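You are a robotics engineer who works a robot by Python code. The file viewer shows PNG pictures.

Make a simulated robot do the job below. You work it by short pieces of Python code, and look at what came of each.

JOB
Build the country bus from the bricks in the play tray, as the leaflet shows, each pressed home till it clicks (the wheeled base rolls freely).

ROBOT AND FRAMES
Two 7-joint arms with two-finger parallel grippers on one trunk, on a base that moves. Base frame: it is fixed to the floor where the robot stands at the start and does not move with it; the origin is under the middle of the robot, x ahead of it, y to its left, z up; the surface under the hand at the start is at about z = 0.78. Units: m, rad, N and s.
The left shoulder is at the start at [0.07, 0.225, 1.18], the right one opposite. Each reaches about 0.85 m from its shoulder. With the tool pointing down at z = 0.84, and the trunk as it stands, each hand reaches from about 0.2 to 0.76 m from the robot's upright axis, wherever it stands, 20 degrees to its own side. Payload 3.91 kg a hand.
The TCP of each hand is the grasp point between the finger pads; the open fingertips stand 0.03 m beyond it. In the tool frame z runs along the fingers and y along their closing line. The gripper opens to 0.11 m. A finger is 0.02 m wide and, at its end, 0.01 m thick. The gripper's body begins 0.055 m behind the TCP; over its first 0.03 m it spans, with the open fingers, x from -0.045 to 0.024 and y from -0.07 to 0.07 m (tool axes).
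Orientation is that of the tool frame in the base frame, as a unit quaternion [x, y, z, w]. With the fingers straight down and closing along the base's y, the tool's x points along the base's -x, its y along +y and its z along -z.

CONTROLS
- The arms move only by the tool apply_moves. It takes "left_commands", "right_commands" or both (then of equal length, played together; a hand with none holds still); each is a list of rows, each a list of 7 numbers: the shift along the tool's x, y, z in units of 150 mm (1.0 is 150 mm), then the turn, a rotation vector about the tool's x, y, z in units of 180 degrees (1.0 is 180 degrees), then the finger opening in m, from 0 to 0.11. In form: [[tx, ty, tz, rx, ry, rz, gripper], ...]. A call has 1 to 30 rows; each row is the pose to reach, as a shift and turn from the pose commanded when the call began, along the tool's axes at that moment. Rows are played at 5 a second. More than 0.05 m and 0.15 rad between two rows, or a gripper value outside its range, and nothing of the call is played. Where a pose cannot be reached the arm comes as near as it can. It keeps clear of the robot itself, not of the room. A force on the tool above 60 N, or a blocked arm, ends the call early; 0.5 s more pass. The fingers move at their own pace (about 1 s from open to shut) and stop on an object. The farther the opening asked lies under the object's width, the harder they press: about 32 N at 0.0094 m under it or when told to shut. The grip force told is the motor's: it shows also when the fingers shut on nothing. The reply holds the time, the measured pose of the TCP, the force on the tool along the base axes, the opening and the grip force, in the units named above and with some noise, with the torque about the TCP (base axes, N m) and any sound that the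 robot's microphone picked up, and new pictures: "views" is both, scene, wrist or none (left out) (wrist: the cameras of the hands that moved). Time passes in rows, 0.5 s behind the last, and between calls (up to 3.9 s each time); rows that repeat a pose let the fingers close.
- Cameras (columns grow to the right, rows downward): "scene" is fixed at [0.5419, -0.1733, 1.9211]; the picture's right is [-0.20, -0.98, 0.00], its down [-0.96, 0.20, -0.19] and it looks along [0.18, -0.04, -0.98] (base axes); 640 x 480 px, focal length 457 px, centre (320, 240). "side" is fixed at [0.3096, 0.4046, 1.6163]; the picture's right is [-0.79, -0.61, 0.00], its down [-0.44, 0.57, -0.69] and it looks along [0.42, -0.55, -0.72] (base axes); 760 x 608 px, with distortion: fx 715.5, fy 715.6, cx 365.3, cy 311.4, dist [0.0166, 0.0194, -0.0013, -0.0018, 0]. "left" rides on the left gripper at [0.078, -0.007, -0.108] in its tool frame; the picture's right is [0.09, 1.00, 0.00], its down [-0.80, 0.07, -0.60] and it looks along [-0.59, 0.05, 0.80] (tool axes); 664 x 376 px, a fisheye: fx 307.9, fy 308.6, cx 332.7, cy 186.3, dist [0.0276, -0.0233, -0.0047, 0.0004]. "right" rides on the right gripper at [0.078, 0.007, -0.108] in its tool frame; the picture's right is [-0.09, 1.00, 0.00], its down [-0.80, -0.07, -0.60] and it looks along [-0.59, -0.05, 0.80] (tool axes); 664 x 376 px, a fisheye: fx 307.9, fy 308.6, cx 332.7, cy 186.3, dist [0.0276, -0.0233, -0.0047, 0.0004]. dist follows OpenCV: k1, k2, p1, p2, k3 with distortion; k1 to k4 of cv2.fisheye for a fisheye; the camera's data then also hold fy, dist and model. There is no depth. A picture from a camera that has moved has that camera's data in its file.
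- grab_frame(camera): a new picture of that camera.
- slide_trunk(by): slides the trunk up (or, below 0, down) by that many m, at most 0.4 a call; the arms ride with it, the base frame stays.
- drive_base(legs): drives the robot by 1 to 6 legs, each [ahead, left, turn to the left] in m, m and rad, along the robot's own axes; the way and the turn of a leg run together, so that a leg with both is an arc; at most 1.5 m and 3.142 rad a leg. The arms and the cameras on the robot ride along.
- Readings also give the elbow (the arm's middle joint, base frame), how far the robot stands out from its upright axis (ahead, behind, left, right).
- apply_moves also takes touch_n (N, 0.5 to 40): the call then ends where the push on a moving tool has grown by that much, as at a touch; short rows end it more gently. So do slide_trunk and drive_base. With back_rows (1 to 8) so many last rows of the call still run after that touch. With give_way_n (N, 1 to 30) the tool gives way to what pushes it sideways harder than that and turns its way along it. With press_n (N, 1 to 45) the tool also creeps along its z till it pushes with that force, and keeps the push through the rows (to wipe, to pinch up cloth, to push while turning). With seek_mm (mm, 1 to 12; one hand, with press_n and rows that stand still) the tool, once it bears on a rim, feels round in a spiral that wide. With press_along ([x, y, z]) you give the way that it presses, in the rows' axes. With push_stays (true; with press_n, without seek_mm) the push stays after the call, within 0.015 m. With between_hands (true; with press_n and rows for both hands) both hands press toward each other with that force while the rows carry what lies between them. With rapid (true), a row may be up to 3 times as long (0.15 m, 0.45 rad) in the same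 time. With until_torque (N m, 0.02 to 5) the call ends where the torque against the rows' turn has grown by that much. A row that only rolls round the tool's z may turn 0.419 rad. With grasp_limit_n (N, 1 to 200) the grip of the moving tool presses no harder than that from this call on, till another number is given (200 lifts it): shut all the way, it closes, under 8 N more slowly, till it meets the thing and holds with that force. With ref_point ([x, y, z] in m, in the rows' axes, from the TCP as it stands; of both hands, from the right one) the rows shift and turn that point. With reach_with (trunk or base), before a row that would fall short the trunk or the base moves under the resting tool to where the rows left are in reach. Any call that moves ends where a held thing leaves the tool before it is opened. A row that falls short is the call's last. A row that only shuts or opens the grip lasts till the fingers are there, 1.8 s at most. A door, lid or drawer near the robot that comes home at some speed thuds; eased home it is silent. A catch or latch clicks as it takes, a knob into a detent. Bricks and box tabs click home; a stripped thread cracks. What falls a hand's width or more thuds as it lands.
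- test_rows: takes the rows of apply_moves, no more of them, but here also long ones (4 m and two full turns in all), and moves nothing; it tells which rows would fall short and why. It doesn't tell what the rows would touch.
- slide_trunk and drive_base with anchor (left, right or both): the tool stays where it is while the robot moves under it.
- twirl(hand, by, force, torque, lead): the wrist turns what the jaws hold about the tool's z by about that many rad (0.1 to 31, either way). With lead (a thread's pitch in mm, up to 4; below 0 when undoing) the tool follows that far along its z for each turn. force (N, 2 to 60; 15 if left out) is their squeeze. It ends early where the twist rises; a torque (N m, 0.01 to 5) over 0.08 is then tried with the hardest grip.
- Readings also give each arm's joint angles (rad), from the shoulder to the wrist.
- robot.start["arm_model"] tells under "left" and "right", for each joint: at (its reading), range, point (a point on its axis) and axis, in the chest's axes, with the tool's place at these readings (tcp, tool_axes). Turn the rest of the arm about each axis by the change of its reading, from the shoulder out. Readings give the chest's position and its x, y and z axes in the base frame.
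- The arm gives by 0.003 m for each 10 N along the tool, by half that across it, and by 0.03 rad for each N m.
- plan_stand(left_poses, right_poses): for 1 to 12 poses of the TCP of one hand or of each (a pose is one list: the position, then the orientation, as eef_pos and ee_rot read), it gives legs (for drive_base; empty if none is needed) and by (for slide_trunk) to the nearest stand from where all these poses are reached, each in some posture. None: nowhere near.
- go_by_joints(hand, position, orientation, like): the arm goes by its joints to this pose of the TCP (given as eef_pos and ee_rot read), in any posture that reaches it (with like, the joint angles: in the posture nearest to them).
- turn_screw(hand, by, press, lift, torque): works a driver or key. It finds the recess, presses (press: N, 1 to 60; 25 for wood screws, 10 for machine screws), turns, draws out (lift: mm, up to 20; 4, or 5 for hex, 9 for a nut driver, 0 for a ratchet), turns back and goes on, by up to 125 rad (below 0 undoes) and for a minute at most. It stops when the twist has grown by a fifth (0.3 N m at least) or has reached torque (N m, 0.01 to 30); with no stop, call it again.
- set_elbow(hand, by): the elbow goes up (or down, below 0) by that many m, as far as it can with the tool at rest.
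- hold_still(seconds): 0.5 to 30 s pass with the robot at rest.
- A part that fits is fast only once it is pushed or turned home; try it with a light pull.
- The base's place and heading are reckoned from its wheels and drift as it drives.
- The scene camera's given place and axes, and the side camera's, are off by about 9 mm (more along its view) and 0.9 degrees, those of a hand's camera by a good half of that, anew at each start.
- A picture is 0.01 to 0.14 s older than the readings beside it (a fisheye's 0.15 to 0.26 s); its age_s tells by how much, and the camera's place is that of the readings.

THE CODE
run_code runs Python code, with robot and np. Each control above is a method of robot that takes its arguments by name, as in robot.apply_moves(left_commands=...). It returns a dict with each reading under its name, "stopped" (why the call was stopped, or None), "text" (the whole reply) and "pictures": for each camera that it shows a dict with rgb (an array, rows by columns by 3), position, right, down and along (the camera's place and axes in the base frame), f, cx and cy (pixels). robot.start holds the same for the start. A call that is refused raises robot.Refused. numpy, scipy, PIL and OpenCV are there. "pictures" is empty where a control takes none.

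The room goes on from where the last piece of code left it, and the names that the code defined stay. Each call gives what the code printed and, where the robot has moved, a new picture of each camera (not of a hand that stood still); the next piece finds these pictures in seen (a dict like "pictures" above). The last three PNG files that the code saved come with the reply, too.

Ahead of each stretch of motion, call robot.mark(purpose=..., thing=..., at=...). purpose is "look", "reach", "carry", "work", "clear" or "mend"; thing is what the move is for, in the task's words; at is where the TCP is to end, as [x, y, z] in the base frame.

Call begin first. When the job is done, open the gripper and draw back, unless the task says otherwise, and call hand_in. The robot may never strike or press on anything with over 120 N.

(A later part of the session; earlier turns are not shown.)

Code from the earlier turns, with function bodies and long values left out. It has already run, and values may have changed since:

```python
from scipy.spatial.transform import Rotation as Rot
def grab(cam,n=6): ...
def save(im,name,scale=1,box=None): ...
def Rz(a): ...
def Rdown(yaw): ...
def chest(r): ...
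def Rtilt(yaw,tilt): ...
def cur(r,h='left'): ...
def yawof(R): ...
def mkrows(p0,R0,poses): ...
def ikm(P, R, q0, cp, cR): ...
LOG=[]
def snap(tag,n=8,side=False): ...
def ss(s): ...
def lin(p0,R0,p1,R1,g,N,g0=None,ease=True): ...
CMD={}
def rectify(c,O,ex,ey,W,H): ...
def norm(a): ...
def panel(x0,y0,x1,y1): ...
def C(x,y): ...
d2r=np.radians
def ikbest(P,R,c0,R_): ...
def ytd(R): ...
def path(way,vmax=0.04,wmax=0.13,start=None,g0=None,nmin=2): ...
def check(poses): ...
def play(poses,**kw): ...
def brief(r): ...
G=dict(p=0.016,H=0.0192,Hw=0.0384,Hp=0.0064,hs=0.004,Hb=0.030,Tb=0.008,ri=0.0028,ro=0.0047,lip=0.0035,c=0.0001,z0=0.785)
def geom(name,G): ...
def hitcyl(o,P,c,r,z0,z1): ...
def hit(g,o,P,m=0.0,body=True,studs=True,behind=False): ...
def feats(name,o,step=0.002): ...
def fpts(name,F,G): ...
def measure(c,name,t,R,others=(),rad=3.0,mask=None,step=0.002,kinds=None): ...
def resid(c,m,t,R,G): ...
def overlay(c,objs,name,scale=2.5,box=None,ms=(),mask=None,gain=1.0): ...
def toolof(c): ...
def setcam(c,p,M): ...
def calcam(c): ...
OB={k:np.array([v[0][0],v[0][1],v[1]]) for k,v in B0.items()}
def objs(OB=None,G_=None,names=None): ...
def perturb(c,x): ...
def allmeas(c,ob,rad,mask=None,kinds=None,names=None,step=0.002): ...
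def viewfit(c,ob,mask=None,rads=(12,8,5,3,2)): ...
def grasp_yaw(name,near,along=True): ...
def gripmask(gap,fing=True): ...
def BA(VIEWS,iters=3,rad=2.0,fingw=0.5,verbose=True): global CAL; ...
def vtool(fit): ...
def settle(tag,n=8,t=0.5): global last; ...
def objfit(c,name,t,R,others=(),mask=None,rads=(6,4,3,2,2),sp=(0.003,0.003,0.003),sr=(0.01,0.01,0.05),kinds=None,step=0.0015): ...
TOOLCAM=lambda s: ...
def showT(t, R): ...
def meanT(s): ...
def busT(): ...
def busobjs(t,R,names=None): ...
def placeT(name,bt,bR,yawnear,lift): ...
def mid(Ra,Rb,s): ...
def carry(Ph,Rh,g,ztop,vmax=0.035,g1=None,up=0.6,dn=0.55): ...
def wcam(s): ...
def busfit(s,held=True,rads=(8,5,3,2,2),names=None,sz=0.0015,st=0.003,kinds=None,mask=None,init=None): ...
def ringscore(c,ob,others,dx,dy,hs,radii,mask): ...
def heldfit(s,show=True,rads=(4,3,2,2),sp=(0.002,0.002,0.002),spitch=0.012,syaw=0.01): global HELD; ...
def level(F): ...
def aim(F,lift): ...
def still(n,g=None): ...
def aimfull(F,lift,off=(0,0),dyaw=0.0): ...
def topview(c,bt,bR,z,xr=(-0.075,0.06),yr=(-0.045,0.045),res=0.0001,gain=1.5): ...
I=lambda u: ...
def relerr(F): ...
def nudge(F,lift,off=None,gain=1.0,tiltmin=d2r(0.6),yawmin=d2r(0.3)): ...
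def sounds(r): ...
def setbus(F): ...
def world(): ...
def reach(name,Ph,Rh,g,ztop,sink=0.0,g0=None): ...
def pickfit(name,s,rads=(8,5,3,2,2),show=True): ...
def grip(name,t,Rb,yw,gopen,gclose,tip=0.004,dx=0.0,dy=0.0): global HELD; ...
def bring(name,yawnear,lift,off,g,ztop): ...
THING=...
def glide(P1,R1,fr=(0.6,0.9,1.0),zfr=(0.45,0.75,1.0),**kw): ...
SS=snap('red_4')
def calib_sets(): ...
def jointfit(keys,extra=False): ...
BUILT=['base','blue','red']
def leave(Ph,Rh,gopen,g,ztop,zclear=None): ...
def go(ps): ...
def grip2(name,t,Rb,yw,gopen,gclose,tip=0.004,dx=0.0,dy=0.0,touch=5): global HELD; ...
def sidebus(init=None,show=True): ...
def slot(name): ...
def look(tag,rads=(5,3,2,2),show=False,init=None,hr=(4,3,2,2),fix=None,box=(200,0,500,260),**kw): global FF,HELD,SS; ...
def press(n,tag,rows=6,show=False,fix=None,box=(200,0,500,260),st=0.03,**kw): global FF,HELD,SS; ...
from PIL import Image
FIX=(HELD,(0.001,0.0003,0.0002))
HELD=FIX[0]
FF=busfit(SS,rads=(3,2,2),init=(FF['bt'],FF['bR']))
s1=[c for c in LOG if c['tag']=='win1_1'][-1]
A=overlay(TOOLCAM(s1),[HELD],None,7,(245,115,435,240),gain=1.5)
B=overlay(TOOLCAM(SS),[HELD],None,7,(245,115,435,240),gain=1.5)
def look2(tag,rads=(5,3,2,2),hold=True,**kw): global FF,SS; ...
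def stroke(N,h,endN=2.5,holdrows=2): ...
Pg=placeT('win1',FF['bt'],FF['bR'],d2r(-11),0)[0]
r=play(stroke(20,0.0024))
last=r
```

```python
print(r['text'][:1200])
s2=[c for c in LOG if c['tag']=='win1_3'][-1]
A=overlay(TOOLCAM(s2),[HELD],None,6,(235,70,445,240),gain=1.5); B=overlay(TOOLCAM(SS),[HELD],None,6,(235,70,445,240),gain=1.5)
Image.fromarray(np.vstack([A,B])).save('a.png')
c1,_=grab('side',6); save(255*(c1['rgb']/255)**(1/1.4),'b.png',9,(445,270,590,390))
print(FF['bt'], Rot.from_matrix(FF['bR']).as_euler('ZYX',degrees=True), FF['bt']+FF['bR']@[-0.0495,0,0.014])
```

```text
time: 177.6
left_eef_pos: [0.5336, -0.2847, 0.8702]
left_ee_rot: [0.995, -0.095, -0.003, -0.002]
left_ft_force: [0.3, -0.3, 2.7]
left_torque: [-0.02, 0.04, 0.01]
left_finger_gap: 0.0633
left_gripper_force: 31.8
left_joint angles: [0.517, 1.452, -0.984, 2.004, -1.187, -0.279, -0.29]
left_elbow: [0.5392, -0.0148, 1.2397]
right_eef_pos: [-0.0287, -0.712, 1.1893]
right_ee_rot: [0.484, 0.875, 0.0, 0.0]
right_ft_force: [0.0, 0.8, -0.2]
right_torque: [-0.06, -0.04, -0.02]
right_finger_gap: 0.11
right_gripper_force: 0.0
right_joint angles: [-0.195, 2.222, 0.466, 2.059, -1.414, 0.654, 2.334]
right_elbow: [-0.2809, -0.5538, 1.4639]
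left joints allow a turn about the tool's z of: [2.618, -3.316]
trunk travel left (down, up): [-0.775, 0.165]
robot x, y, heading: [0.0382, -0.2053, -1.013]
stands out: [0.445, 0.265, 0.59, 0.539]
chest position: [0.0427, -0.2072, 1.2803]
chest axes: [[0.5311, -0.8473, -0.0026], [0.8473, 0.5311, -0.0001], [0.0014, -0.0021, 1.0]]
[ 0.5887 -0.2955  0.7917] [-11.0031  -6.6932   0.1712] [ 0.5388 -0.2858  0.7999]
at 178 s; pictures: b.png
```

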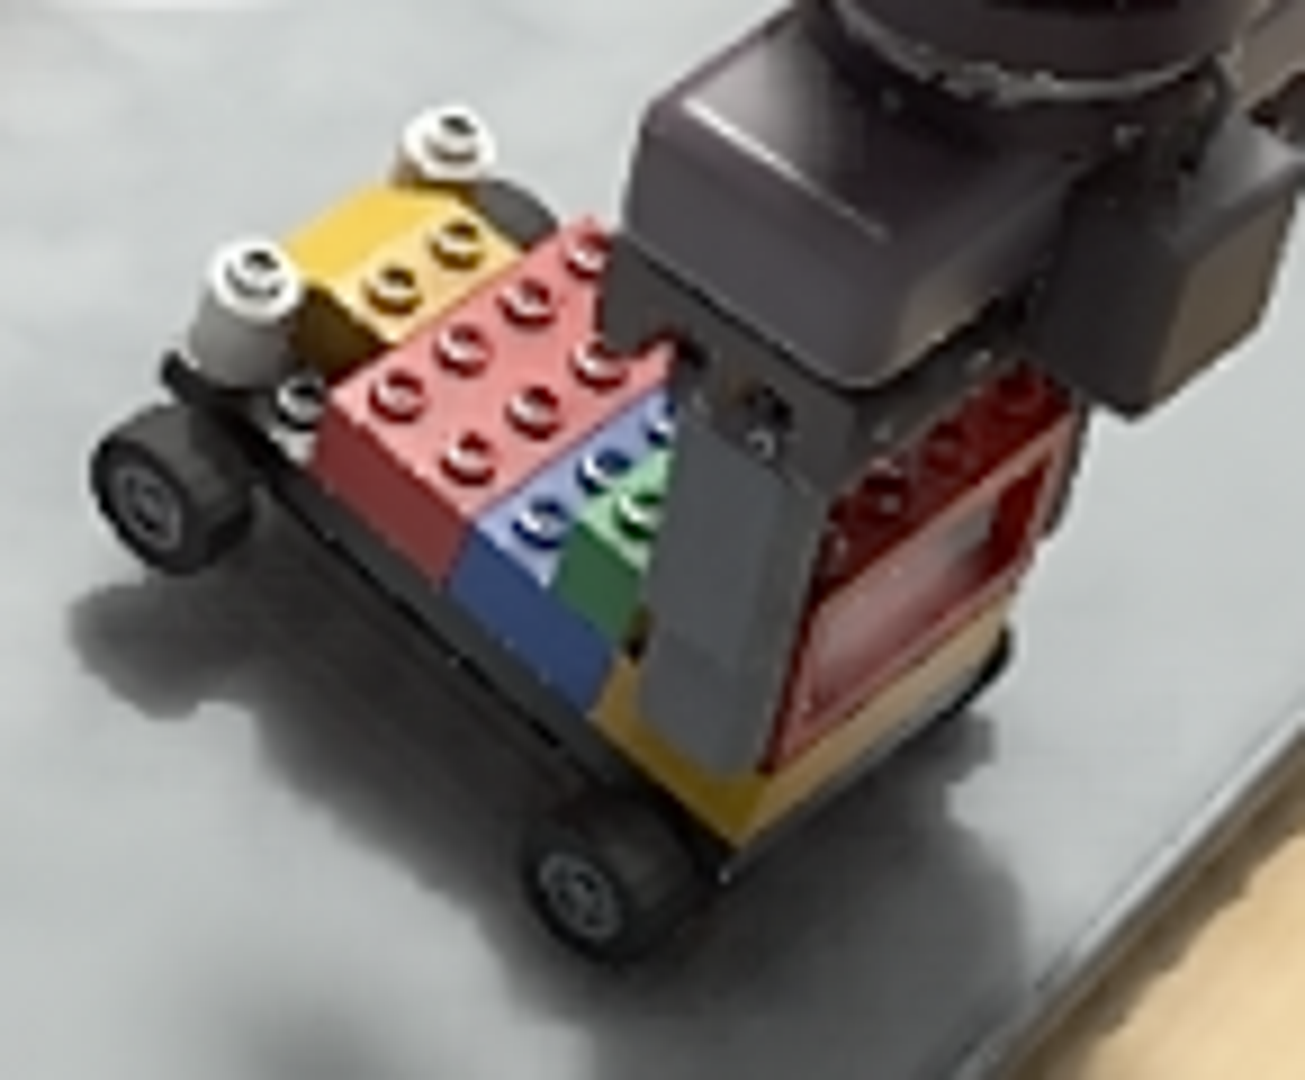

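```python
print(A.shape,B.shape)
Image.fromarray(np.hstack([A,B])).resize((1890,765),Image.LANCZOS).save('c.png')
H_=HELD
m=heldfit(SS,spitch=0.1,rads=(6,4,3,2,2),sp=(0.004,0.0003,0.002)); Hn=HELD; HELD=H_
overlay(TOOLCAM(SS),[Hn],'d.png',7,(235,90,445,240),gain=1.5,ms=[m])
```

```text
(1020, 1260, 3) (1020, 1260, 3)
held t(mm) [-5.55 -0.04 34.45] yaw 89.99 tilt 0.03 -0.08 med 0.21 sd [0.07 0.11 0.19]
at 178 s; pictures: c.png, d.png
```

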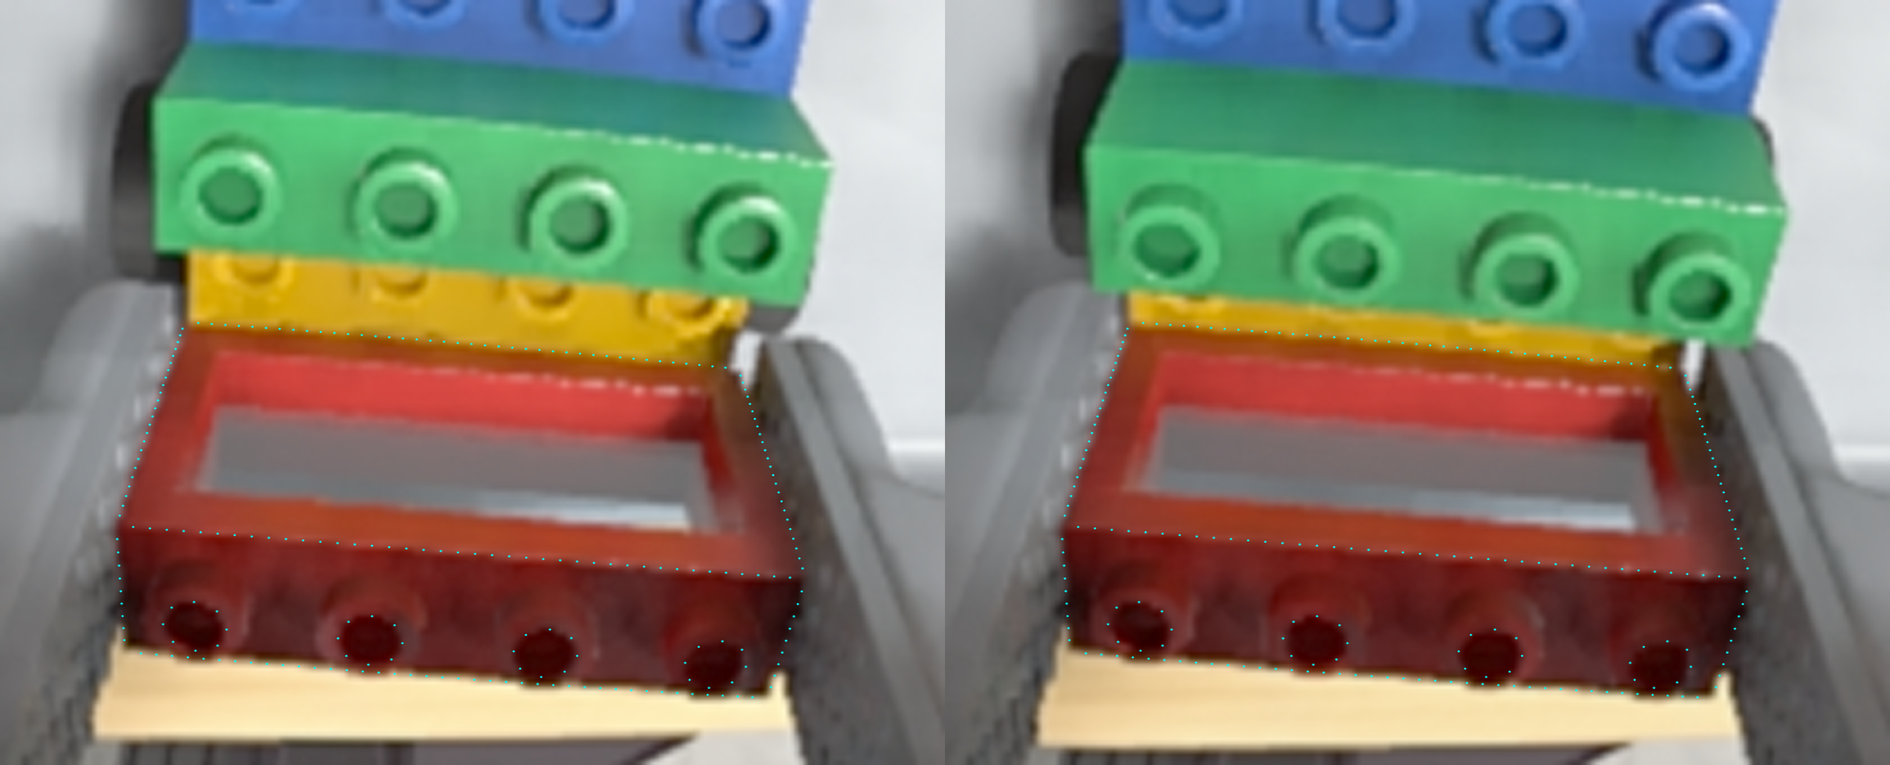

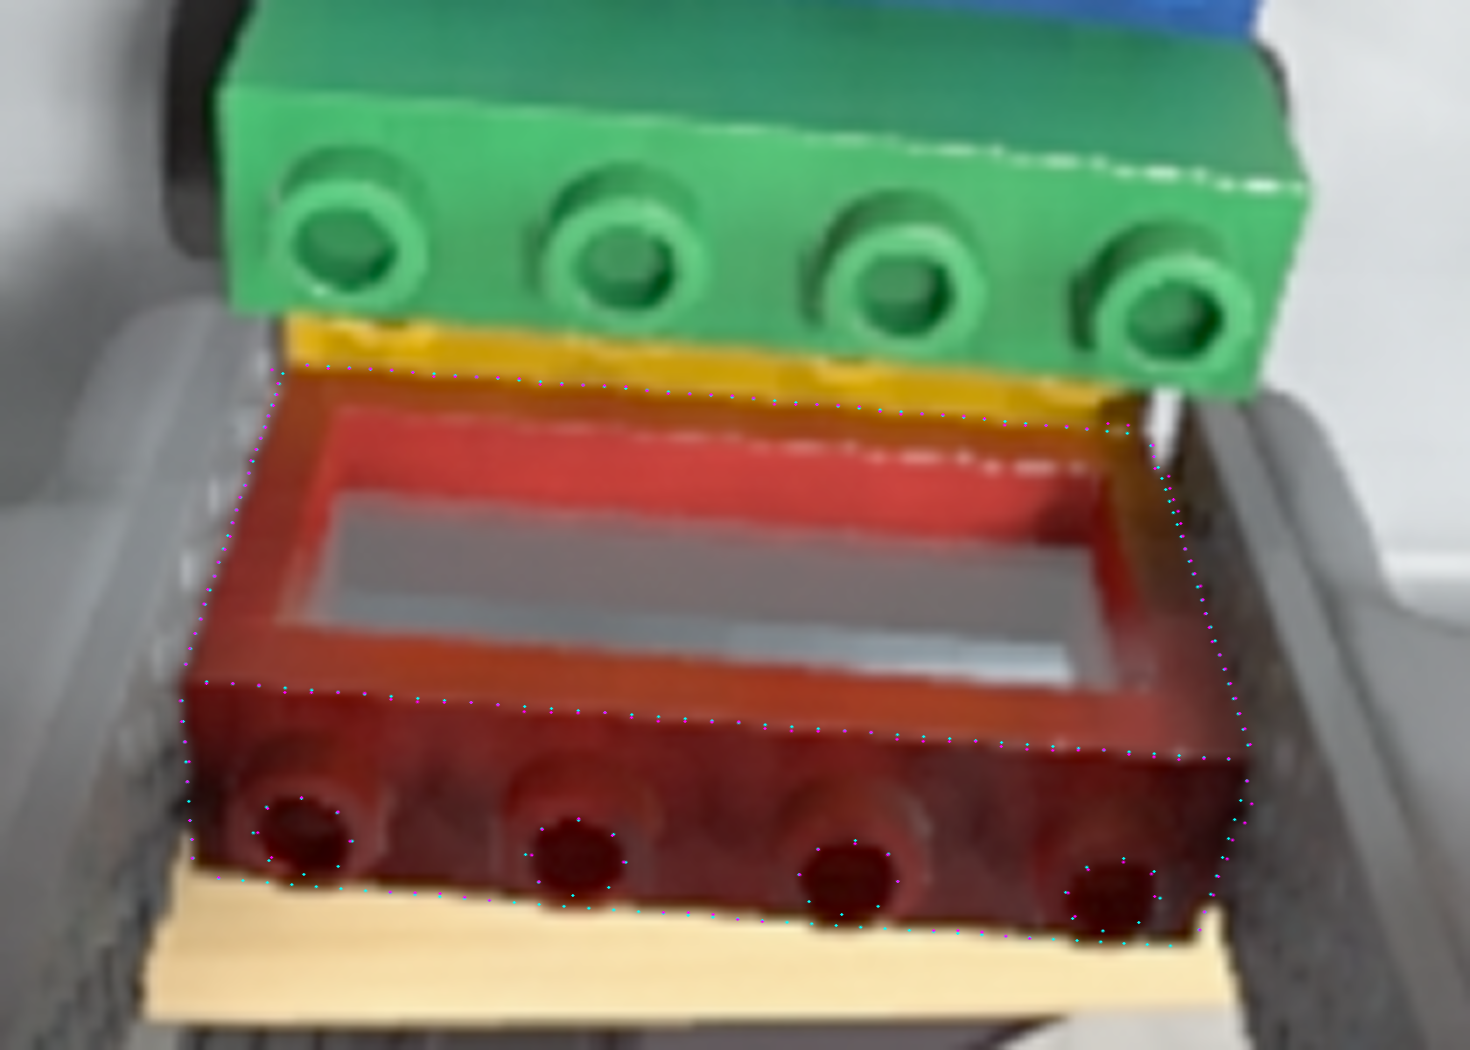

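```python
p0,R0=CMD['left']; print(p0,FF['P'])
robot.mark(purpose="mend",thing="bus that reared up under the rear window",at=[float(p0[0]),float(p0[1]),float(FF['P'][2]+0.0015)])
r=play([(p0+[0,0,dz],R0,CMD['g']) for dz in (0.0008,0.0015,0.0021,0.0021)]); brief(r); print(sounds(r))
last=r
Fup=FF
SS=snap('win1_5')
best=[]
for th in (0,2.3,4.6,6.8):
    s_,_sR=slot('win1'); bR=Rz(yawof(Fup['bR']))@Rot.from_rotvec([0,-d2r(th),0]).as_matrix()
    W=Fup['bt']+Fup['bR']@s_; bt=W-bR@s_; ax=bt+bR@[-0.0495,0,0.014]; bt[2]+=0.7998-ax[2]
    F_=busfit(SS,rads=(6,4,3,2,2),init=(bt,bR),st=0.05); print(th,Rot.from_matrix(F_['bR']).as_euler('ZYX',degrees=True).round(2)); best.append(F_)
c1,_=grab('side',6); save(255*(c1['rgb']/255)**(1/1.4),'b.png',9,(445,270,590,390))
```

```text
[ 0.5332 -0.2856  0.8699] [ 0.5337 -0.285   0.8707]
t 178.9 p [ 0.5328 -0.285   0.8704] yaw -11.02 tilt [ 0.2  -0.36  0.  ] F [-0.7, 1.2, -0.9] T [-0.01, -0.06, -0.04] gap 0.0633 grip 32.4 q [0.518, 1.457, -0.983, 2.011, -1.189, -0.278, -0.286] stopped None {}
[]
bus shift [-1.34  0.83 -1.4 ] [ 0.51  0.24 -0.19] sd [0.33 0.22 0.13] n {'blue': 50, 'red': 65, 'yellow': 13, 'g14': 142} med 0.13
held - slot (bus axes, mm) [-0.28 -0.08  0.93] yaw 0.15 tilt [ 0.42 -0.07]
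0 [-11.19   0.24   0.51]
bus shift [-3.41  0.83 -3.25] [ 0.51  2.5  -0.2 ] sd [0.33 0.22 0.12] n {'blue': 50, 'red': 65, 'yellow': 13, 'g14': 142} med 0.13
held - slot (bus axes, mm) [-0.29 -0.08  0.95] yaw 0.15 tilt [ 0.42 -0.02]
2.3 [-11.19   0.2    0.52]
bus shift [-5.54  0.84 -4.95] [ 0.51  4.76 -0.21] sd [0.33 0.22 0.12] n {'blue': 50, 'red': 65, 'yellow': 13, 'g14': 142} med 0.13
held - slot (bus axes, mm) [-0.3  -0.08  0.97] yaw 0.15 tilt [0.43 0.01]
4.6 [-11.19   0.16   0.52]
bus shift [-7.63  0.84 -6.45] [ 0.51  6.94 -0.22] sd [0.33 0.22 0.12] n {'blue': 50, 'red': 65, 'yellow': 13, 'g14': 142} med 0.13
held - slot (bus axes, mm) [-0.31 -0.08  0.98] yaw 0.15 tilt [0.43 0.04]
6.8 [-11.19   0.14   0.52]
at 179 s; pictures: scene, side, b.png
```

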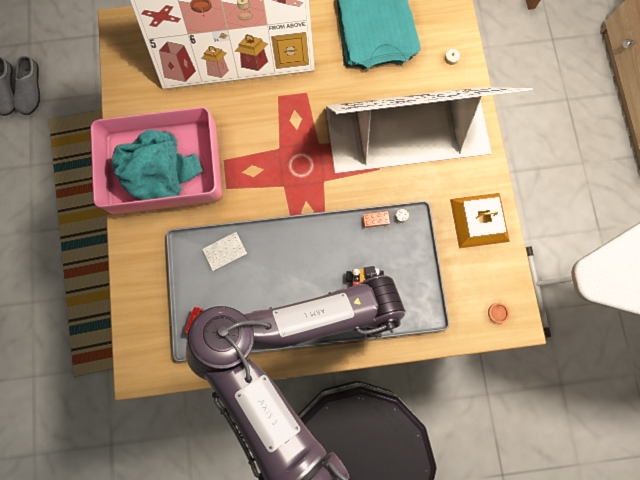

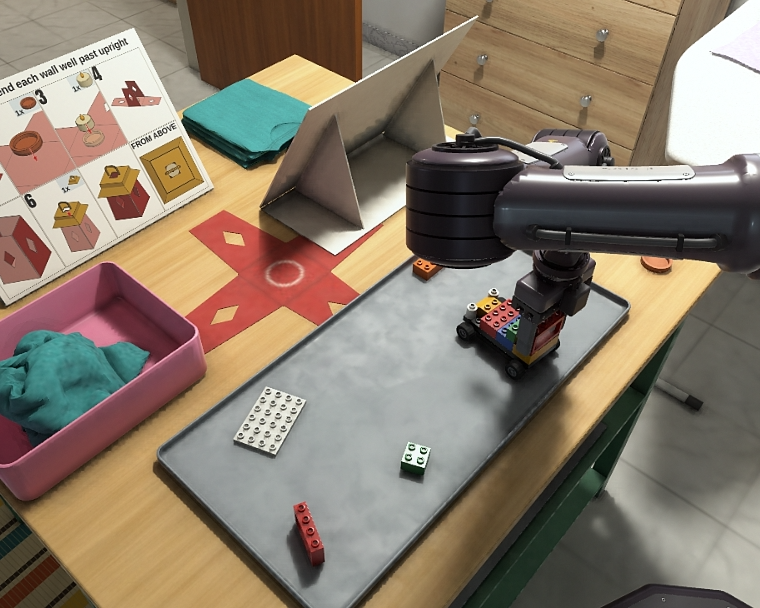

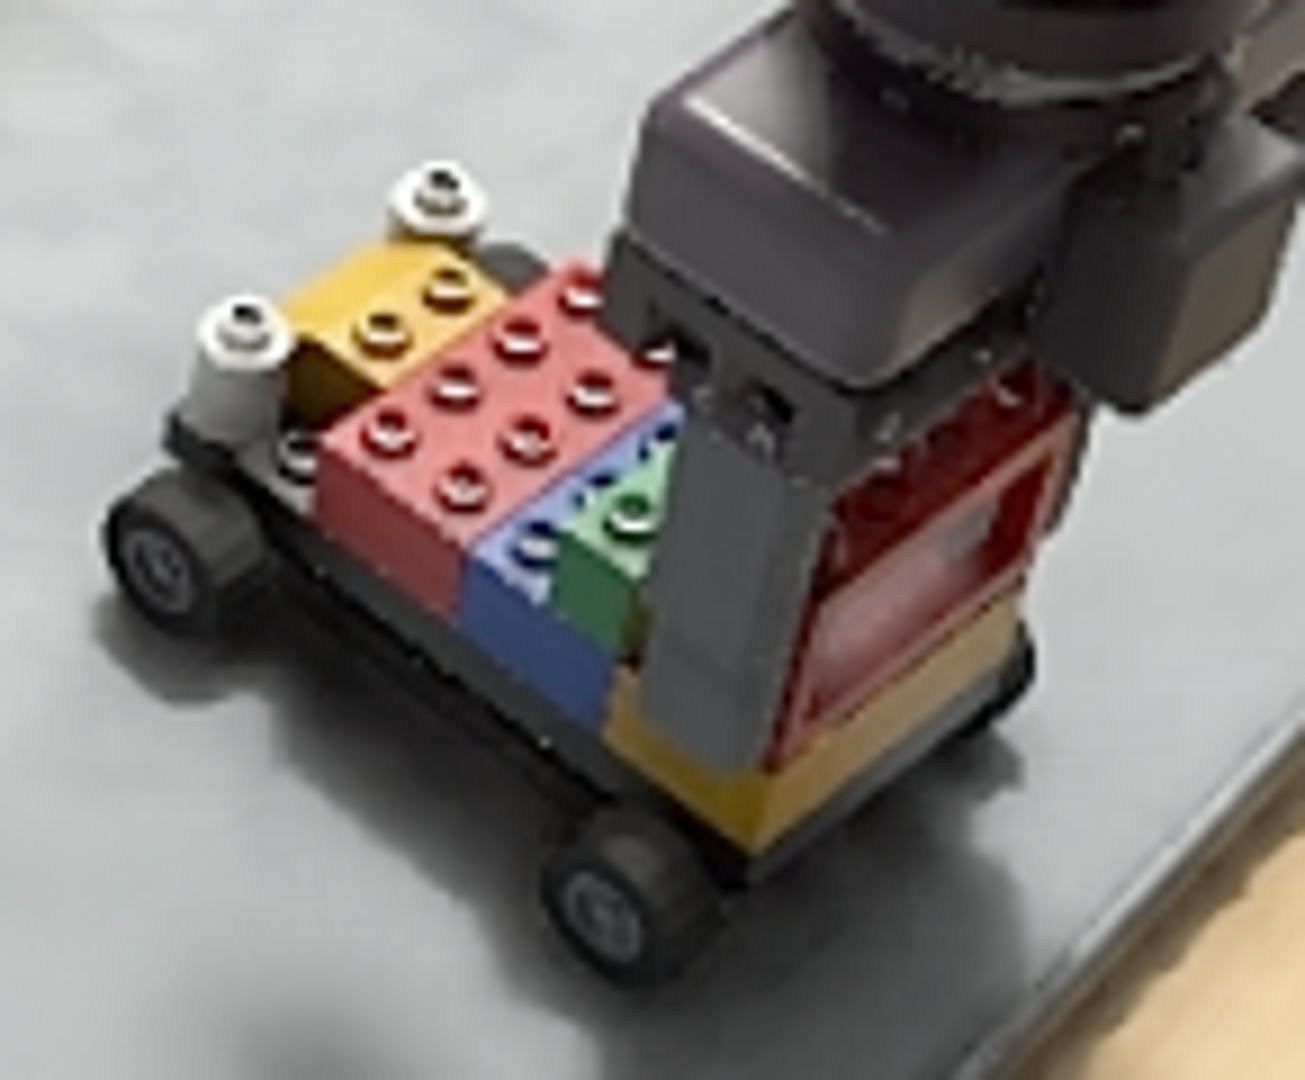

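```python
FF=best[0]; setbus(FF); BUILT.append('win1')
yw=grasp_yaw('win2',d2r(40)); print(np.degrees(yw))
Ph=np.r_[OB['win2'][:2],0.872]; Rh=Rdown(yw)
robot.mark(purpose="reach",thing=THING['win2'],at=[float(Ph[0]),float(Ph[1]),0.82])
P_,R_=cur(last); last=dict(last); last['left_ft_force']=[0,0,0]
ps=leave(Ph,Rh,0.076,0.076,0.925,zclear=0.917)
for p,R,g in ps: print(p.round(4),round(np.degrees(yawof(R)),1),round(g,4))
r=go(ps)
s=settle('win2_hover'); t,Rb=pickfit('win2',s)
sb=sidebus(init=busT())
```

```text
60.9392077262092
[ 0.5328 -0.285   0.8704] -11.0 0.05
[ 0.5328 -0.285   0.8704] -11.0 0.076
[ 0.5328 -0.285   0.8957] -11.0 0.076
[ 0.533  -0.2839  0.9181] -10.8 0.076
[ 0.5374 -0.2604  0.9218] -6.9 0.076
[ 0.5453 -0.2181  0.924 ] 0.4 0.076
[ 0.5536 -0.1733  0.9249] 8.3 0.076
[ 0.5603 -0.1374  0.925 ] 15.0 0.076
[ 0.5668 -0.1024  0.925 ] 22.2 0.076
[ 0.5733 -0.0673  0.925 ] 29.5 0.076
[ 0.5798 -0.0324  0.925 ] 36.7 0.076
[0.5863 0.0022 0.925 ] 43.2 0.076
[0.5929 0.0377 0.9233] 49.1 0.076
[0.5998 0.0751 0.9154] 55.0 0.076
[0.6058 0.1072 0.9023] 59.3 0.076
[0.609  0.1244 0.8856] 60.7 0.076
[0.61   0.1297 0.873 ] 60.9 0.076
[0.61   0.1297 0.872 ] 60.9 0.076
t 183.4 p [0.6108 0.1315 0.8717] yaw 60.92 tilt [-0.3  -0.17 -0.  ] F [0.3, 0.4, -1.2] T [-0.02, -0.02, -0.03] gap 0.0762 grip 0.0 q [0.756, 2.103, -2.026, 1.592, -0.363, 0.361, 0.129] stopped None {}
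[]
win2 moved [ 0.94 -1.19 -1.23] yaw -0.38 med 0.16 n 185
side: bus at [ 0.5852 -0.2927  0.7853] -10.83
at 184 s; pictures: scene, left, side, a.png, b.png
```

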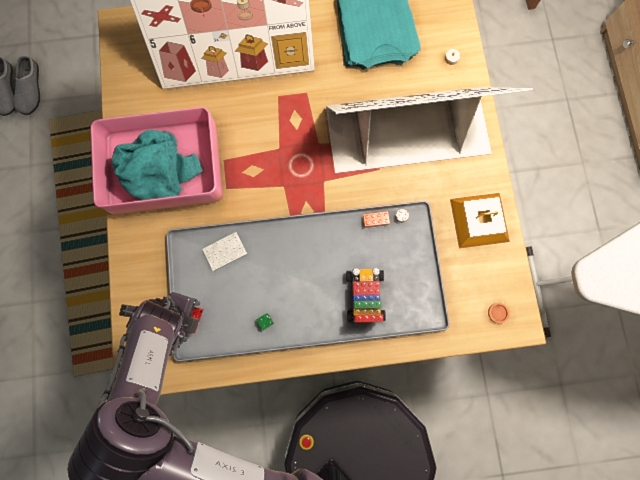

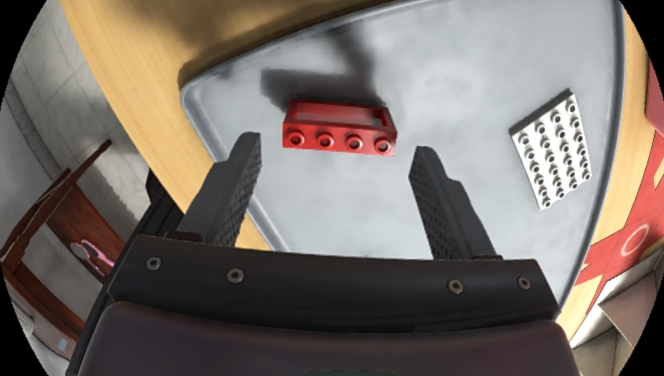

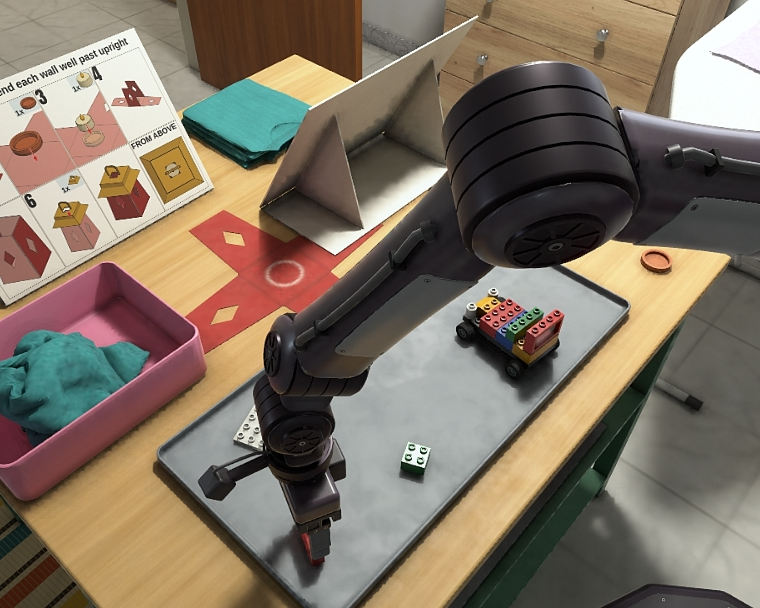

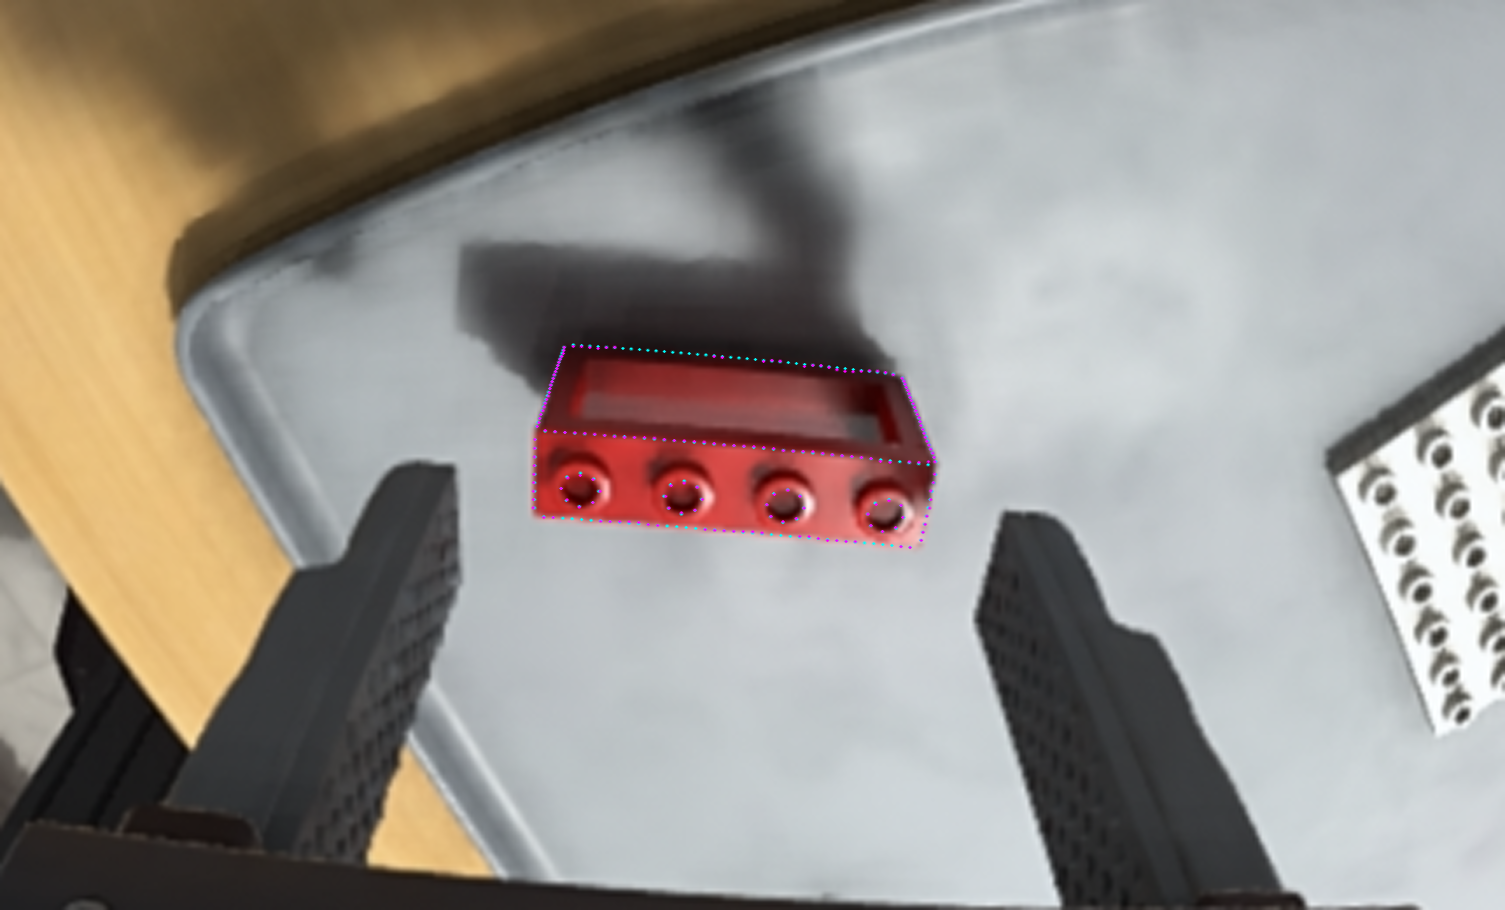

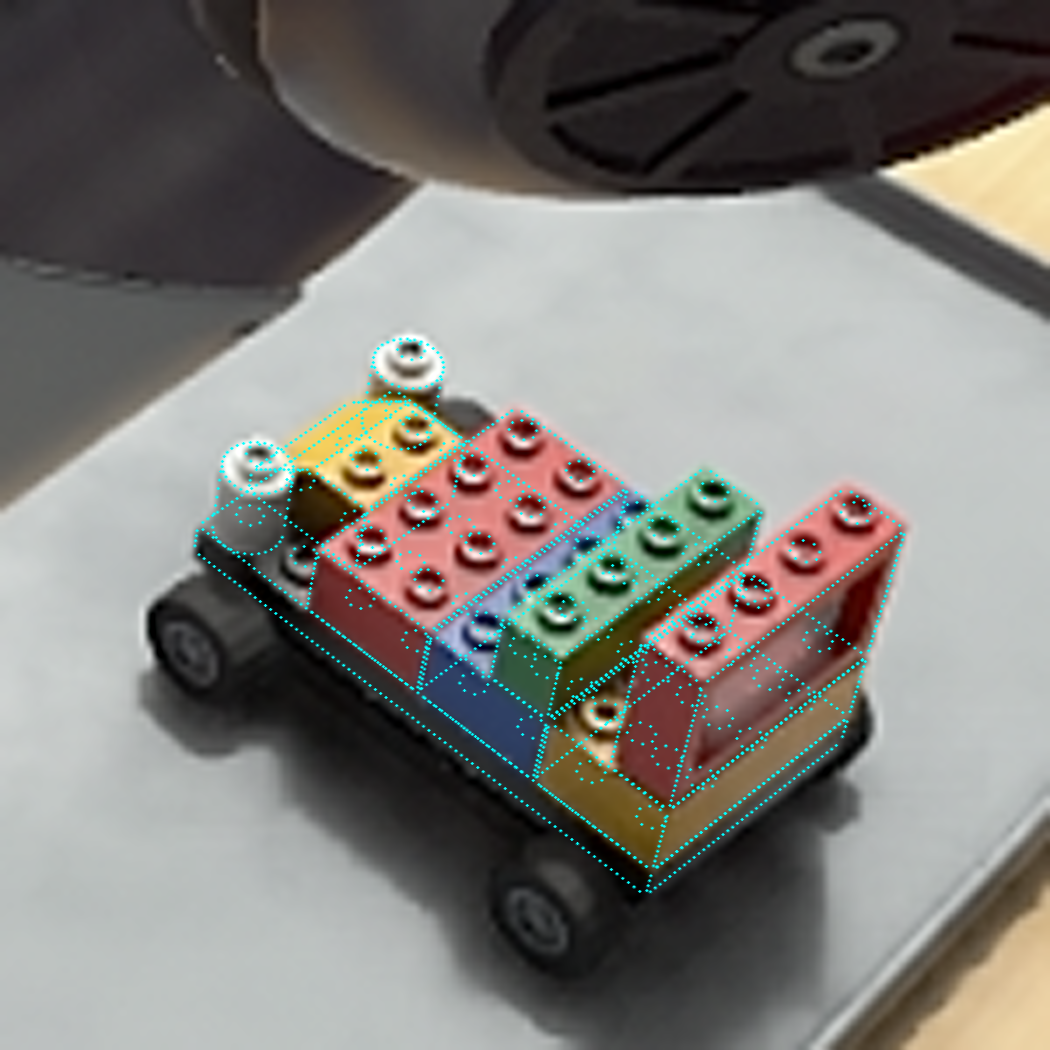

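```python
OB['base']=np.r_[sb[0][:2]+[-0.0022,-0.0014],yawof(sb[1])]
yw=grasp_yaw('win2',d2r(60))
t=np.r_[t[:2],G['z0']-0.0005]
r=grip('win2',t,Rb,yw,0.076,0.05,tip=0.004)
print(HELD[1], cur(r)[0])
if r['left_finger_gap']>0.058:
    r=bring('win2',d2r(-11),0.015,(0,0),0.05,0.905)
    H0=HELD
    look('win2_1',rads=(7,5,3,2,2),show=True,fix=(H0,(0.002,0.0003,0.0006)),box=(200,0,480,270))
```

```text
t 185.8 p [0.6116 0.1287 0.8184] yaw 60.83 tilt [ 0.1   0.06 -0.  ] F [0.1, 0.8, -0.9] T [-0.01, 0.03, -0.01] gap 0.0634 grip 31.6 q [0.869, 1.948, -2.215, 1.478, -0.269, 0.326, 0.183] stopped None {}
[]
[0.    0.    0.034] [0.6116 0.1287 0.8184]
t 189.4 p [ 0.6069 -0.299   0.8844] yaw -10.55 tilt [-0.11  0.01  0.  ] F [-0.8, 0.1, 0.5] T [-0.01, -0.01, 0.01] gap 0.0634 grip 31.6 q [0.663, 1.401, -0.998, 1.765, -1.269, -0.192, -0.454] stopped None {}
[]
F [0.08, -0.02, -0.11] []
held t(mm) [ 0.04  0.08 34.93] yaw 89.98 tilt 0.12 0.08 med 0.22 sd [0.06 0.08 0.14]
bus shift [ 0.44 -0.08  0.31] [ 0.06 -0.34 -0.12] sd [0.12 0.14 0.13] n {'base': 11, 'red': 59, 'slope': 89, 'w1': 56, 'w2': 50, 'g14': 87, 'win1': 15} med 0.17
held - slot (bus axes, mm) [ 0.42 -0.42 13.44] yaw 0.41 tilt [0.26 0.5 ]
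at 190 s; pictures: scene, left, side, a.png
```

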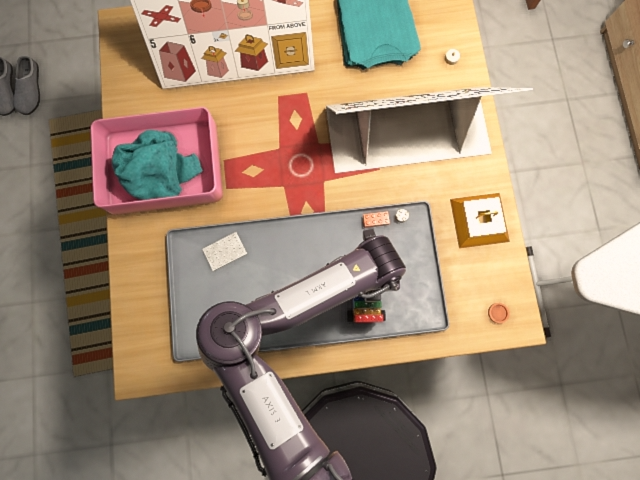

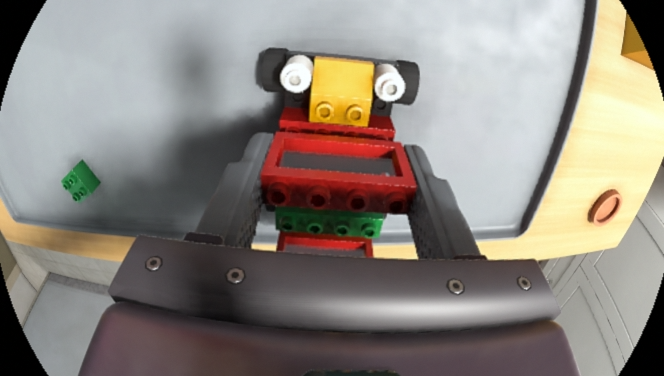

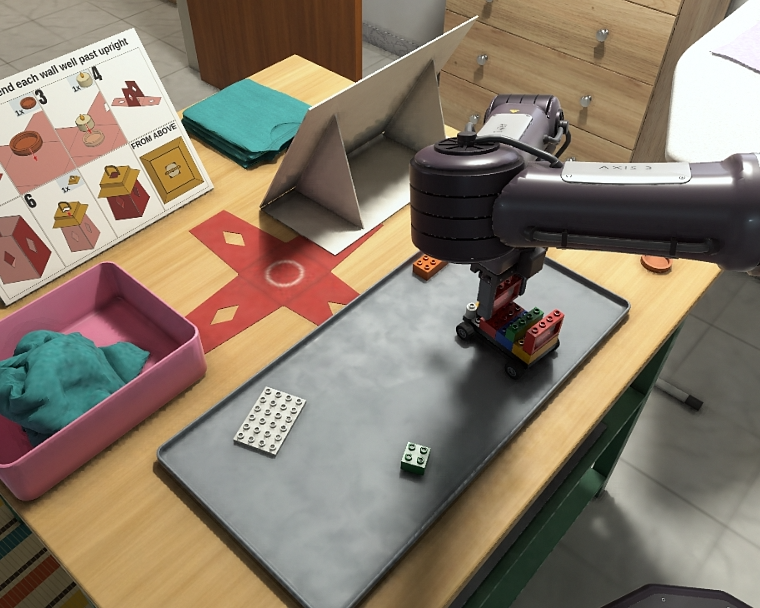

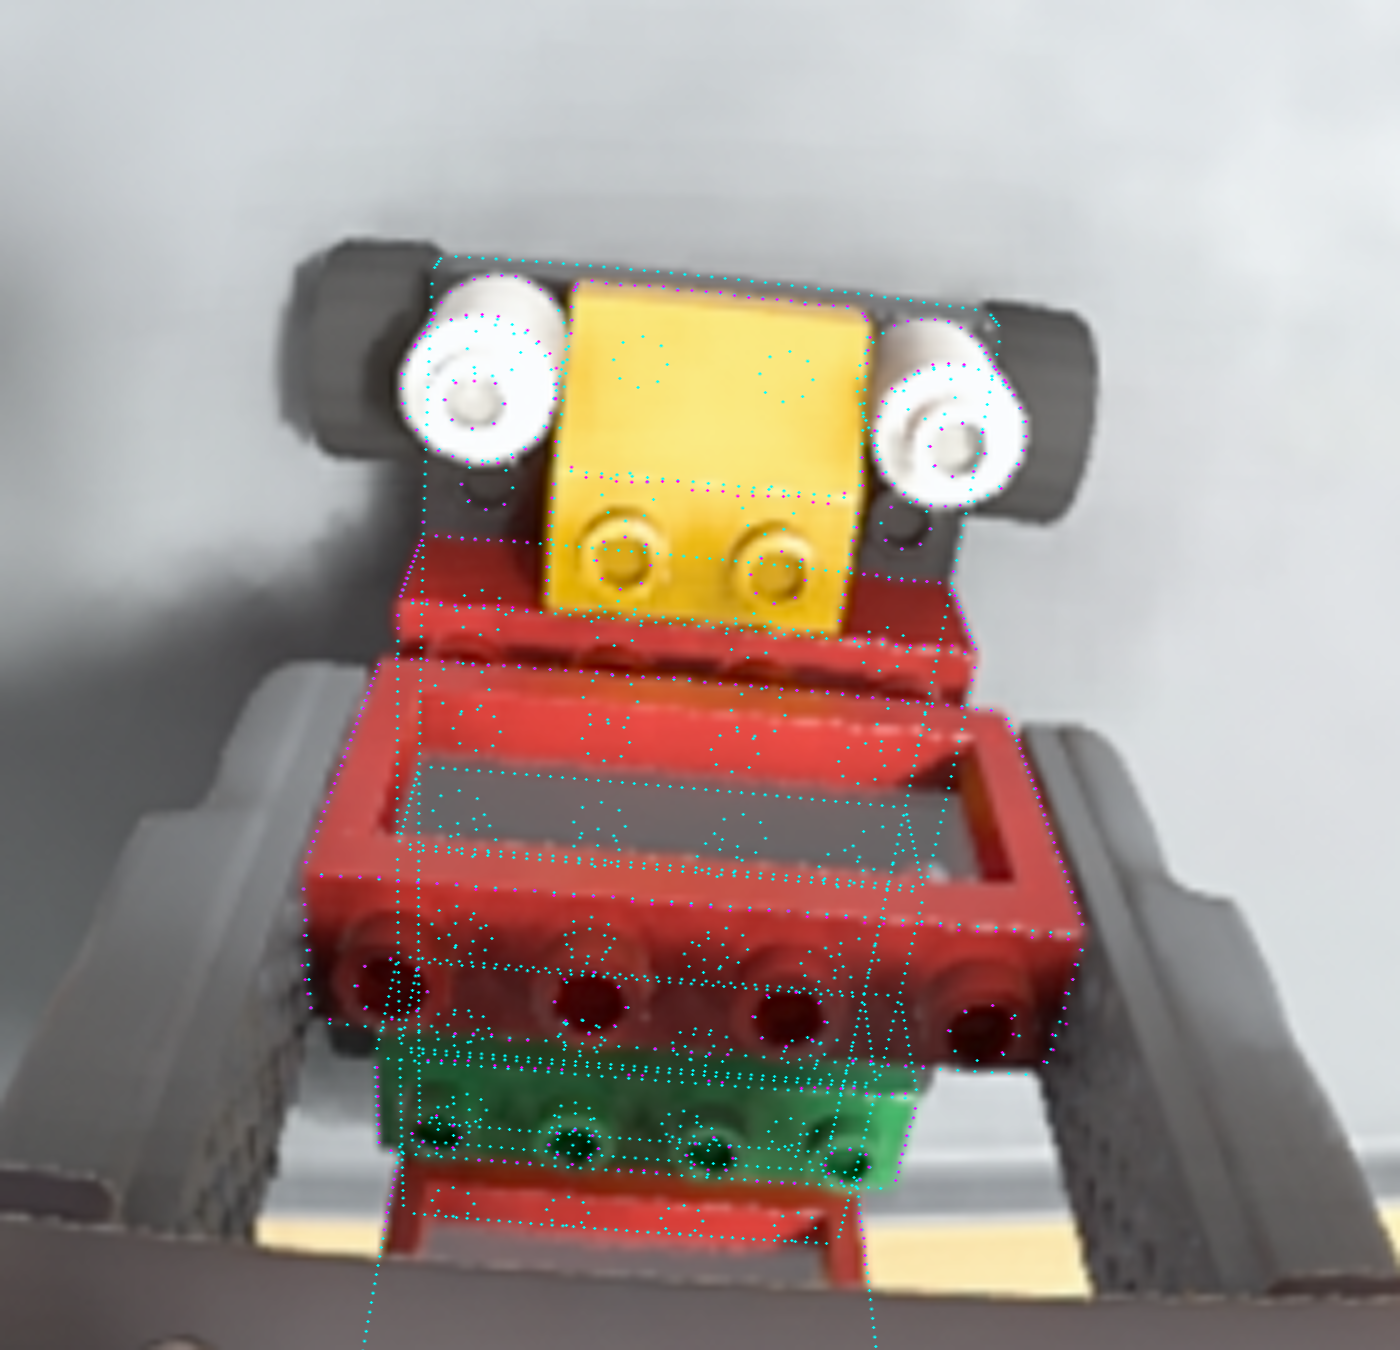

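```python
NM=[n for n in BUILT if n!='win1']
glide(*nudge(FF,0.0075,off=(-0.0001,0.00005)))
look2('win2_2',names=NM)
rel,e,tl=relerr(FF); print(rel*1000)
if np.hypot(*rel[:2])<0.0012 and rel[2]>0.0055:
    glide(*nudge(FF,0.0022,off=(-0.0001,0.00005)),fr=(1,1),zfr=(0.3,1))
    look2('win2_3',names=NM)
```

```text
F [0.07, -0.29, -0.02] []
bus shift [ 0.02 -0.45 -1.33] [ 0.08 -0.16  0.05] sd [0.12 0.14 0.13] n {'base': 11, 'red': 54, 'slope': 87, 'w1': 57, 'w2': 49, 'g14': 92} med 0.17
held - slot (bus axes, mm) [0.26 0.11 7.69] yaw -0.12 tilt [0.26 0.75]
[0.2644 0.1123 7.6932]
F [0.01, 0.06, 2.09] []
bus shift [0.73 0.77 0.24] [ 0.02 -0.15  0.08] sd [0.12 0.14 0.12] n {'base': 10, 'red': 35, 'slope': 88, 'w1': 56, 'w2': 48, 'g14': 91} med 0.16
held - slot (bus axes, mm) [0.23 0.05 3.06] yaw -0.16 tilt [0.25 0.88]
at 193 s; pictures: scene, left, side
```

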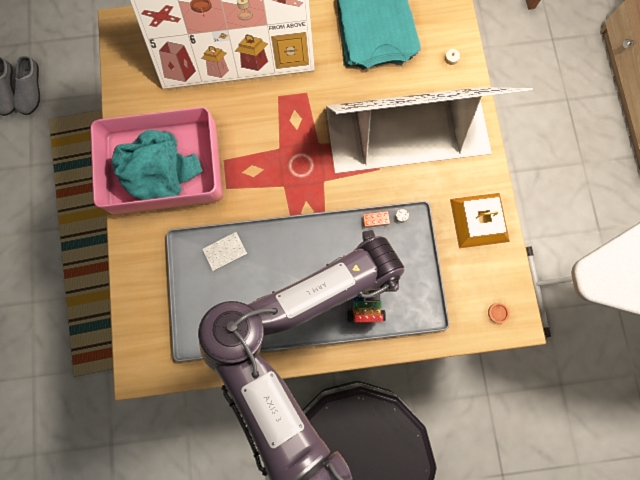

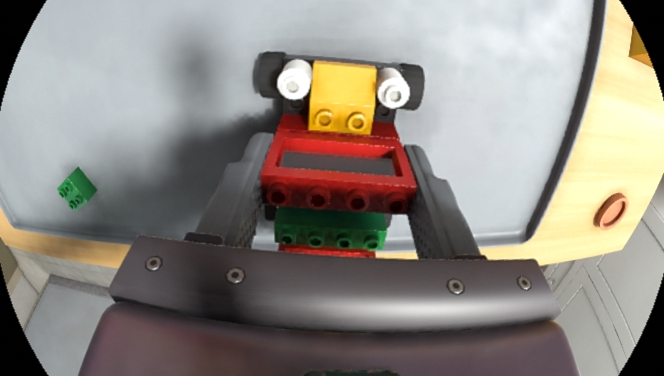

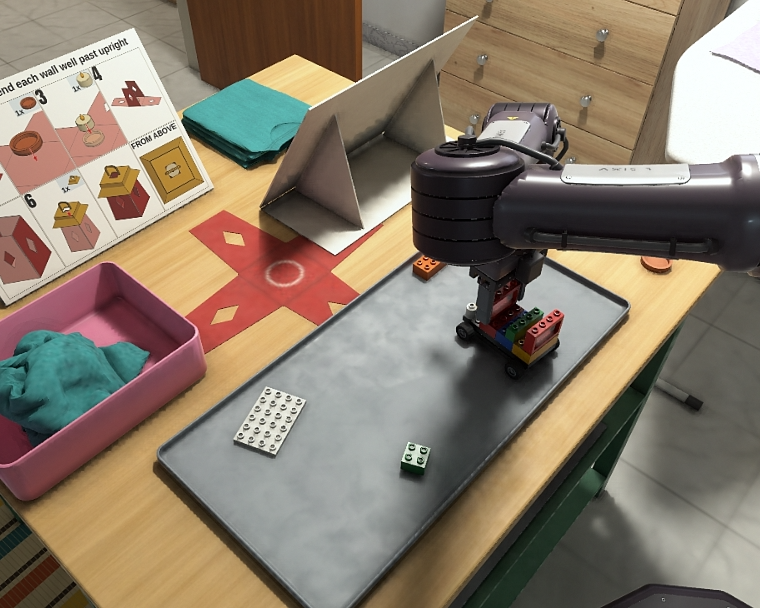

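```python
Pg=placeT('win2',FF['bt'],FF['bR'],d2r(-11),0)[0]
robot.mark(purpose="work",thing=THING['win2'],at=[float(x) for x in Pg])
r=play(still(6),press_n=21); brief(r); print(sounds(r),r.get('left_mean force')); last=r
look2('win2_4',hold=False,names=NM,st=0.02)
```

```text
t 194.2 p [ 0.606  -0.3     0.8706] yaw -10.91 tilt [ 0.24  0.09 -0.  ] F [0.3, 2.2, 19.3] T [0.21, -0.02, 0.01] gap 0.0634 grip 32.0 q [0.648, 1.372, -1.012, 1.724, -1.246, -0.213, -0.482] stopped None {'heard': 'click'}
['heard: click'] [0.25, 2.27, 15.12]
F [0.25, 2.27, 15.12] ['heard: click']
bus shift [-0.24 -0.71  0.55] [ 0.04  0.02 -0.04] sd [0.15 0.24 0.16] n {'base': 10, 'red': 30, 'slope': 86, 'w1': 54, 'w2': 48, 'g14': 86} med 0.15
held - slot (bus axes, mm) [ 0.18  0.01 -0.21] yaw -0.05 tilt [0.06 0.56]
at 194 s; pictures: scene, left, side
```

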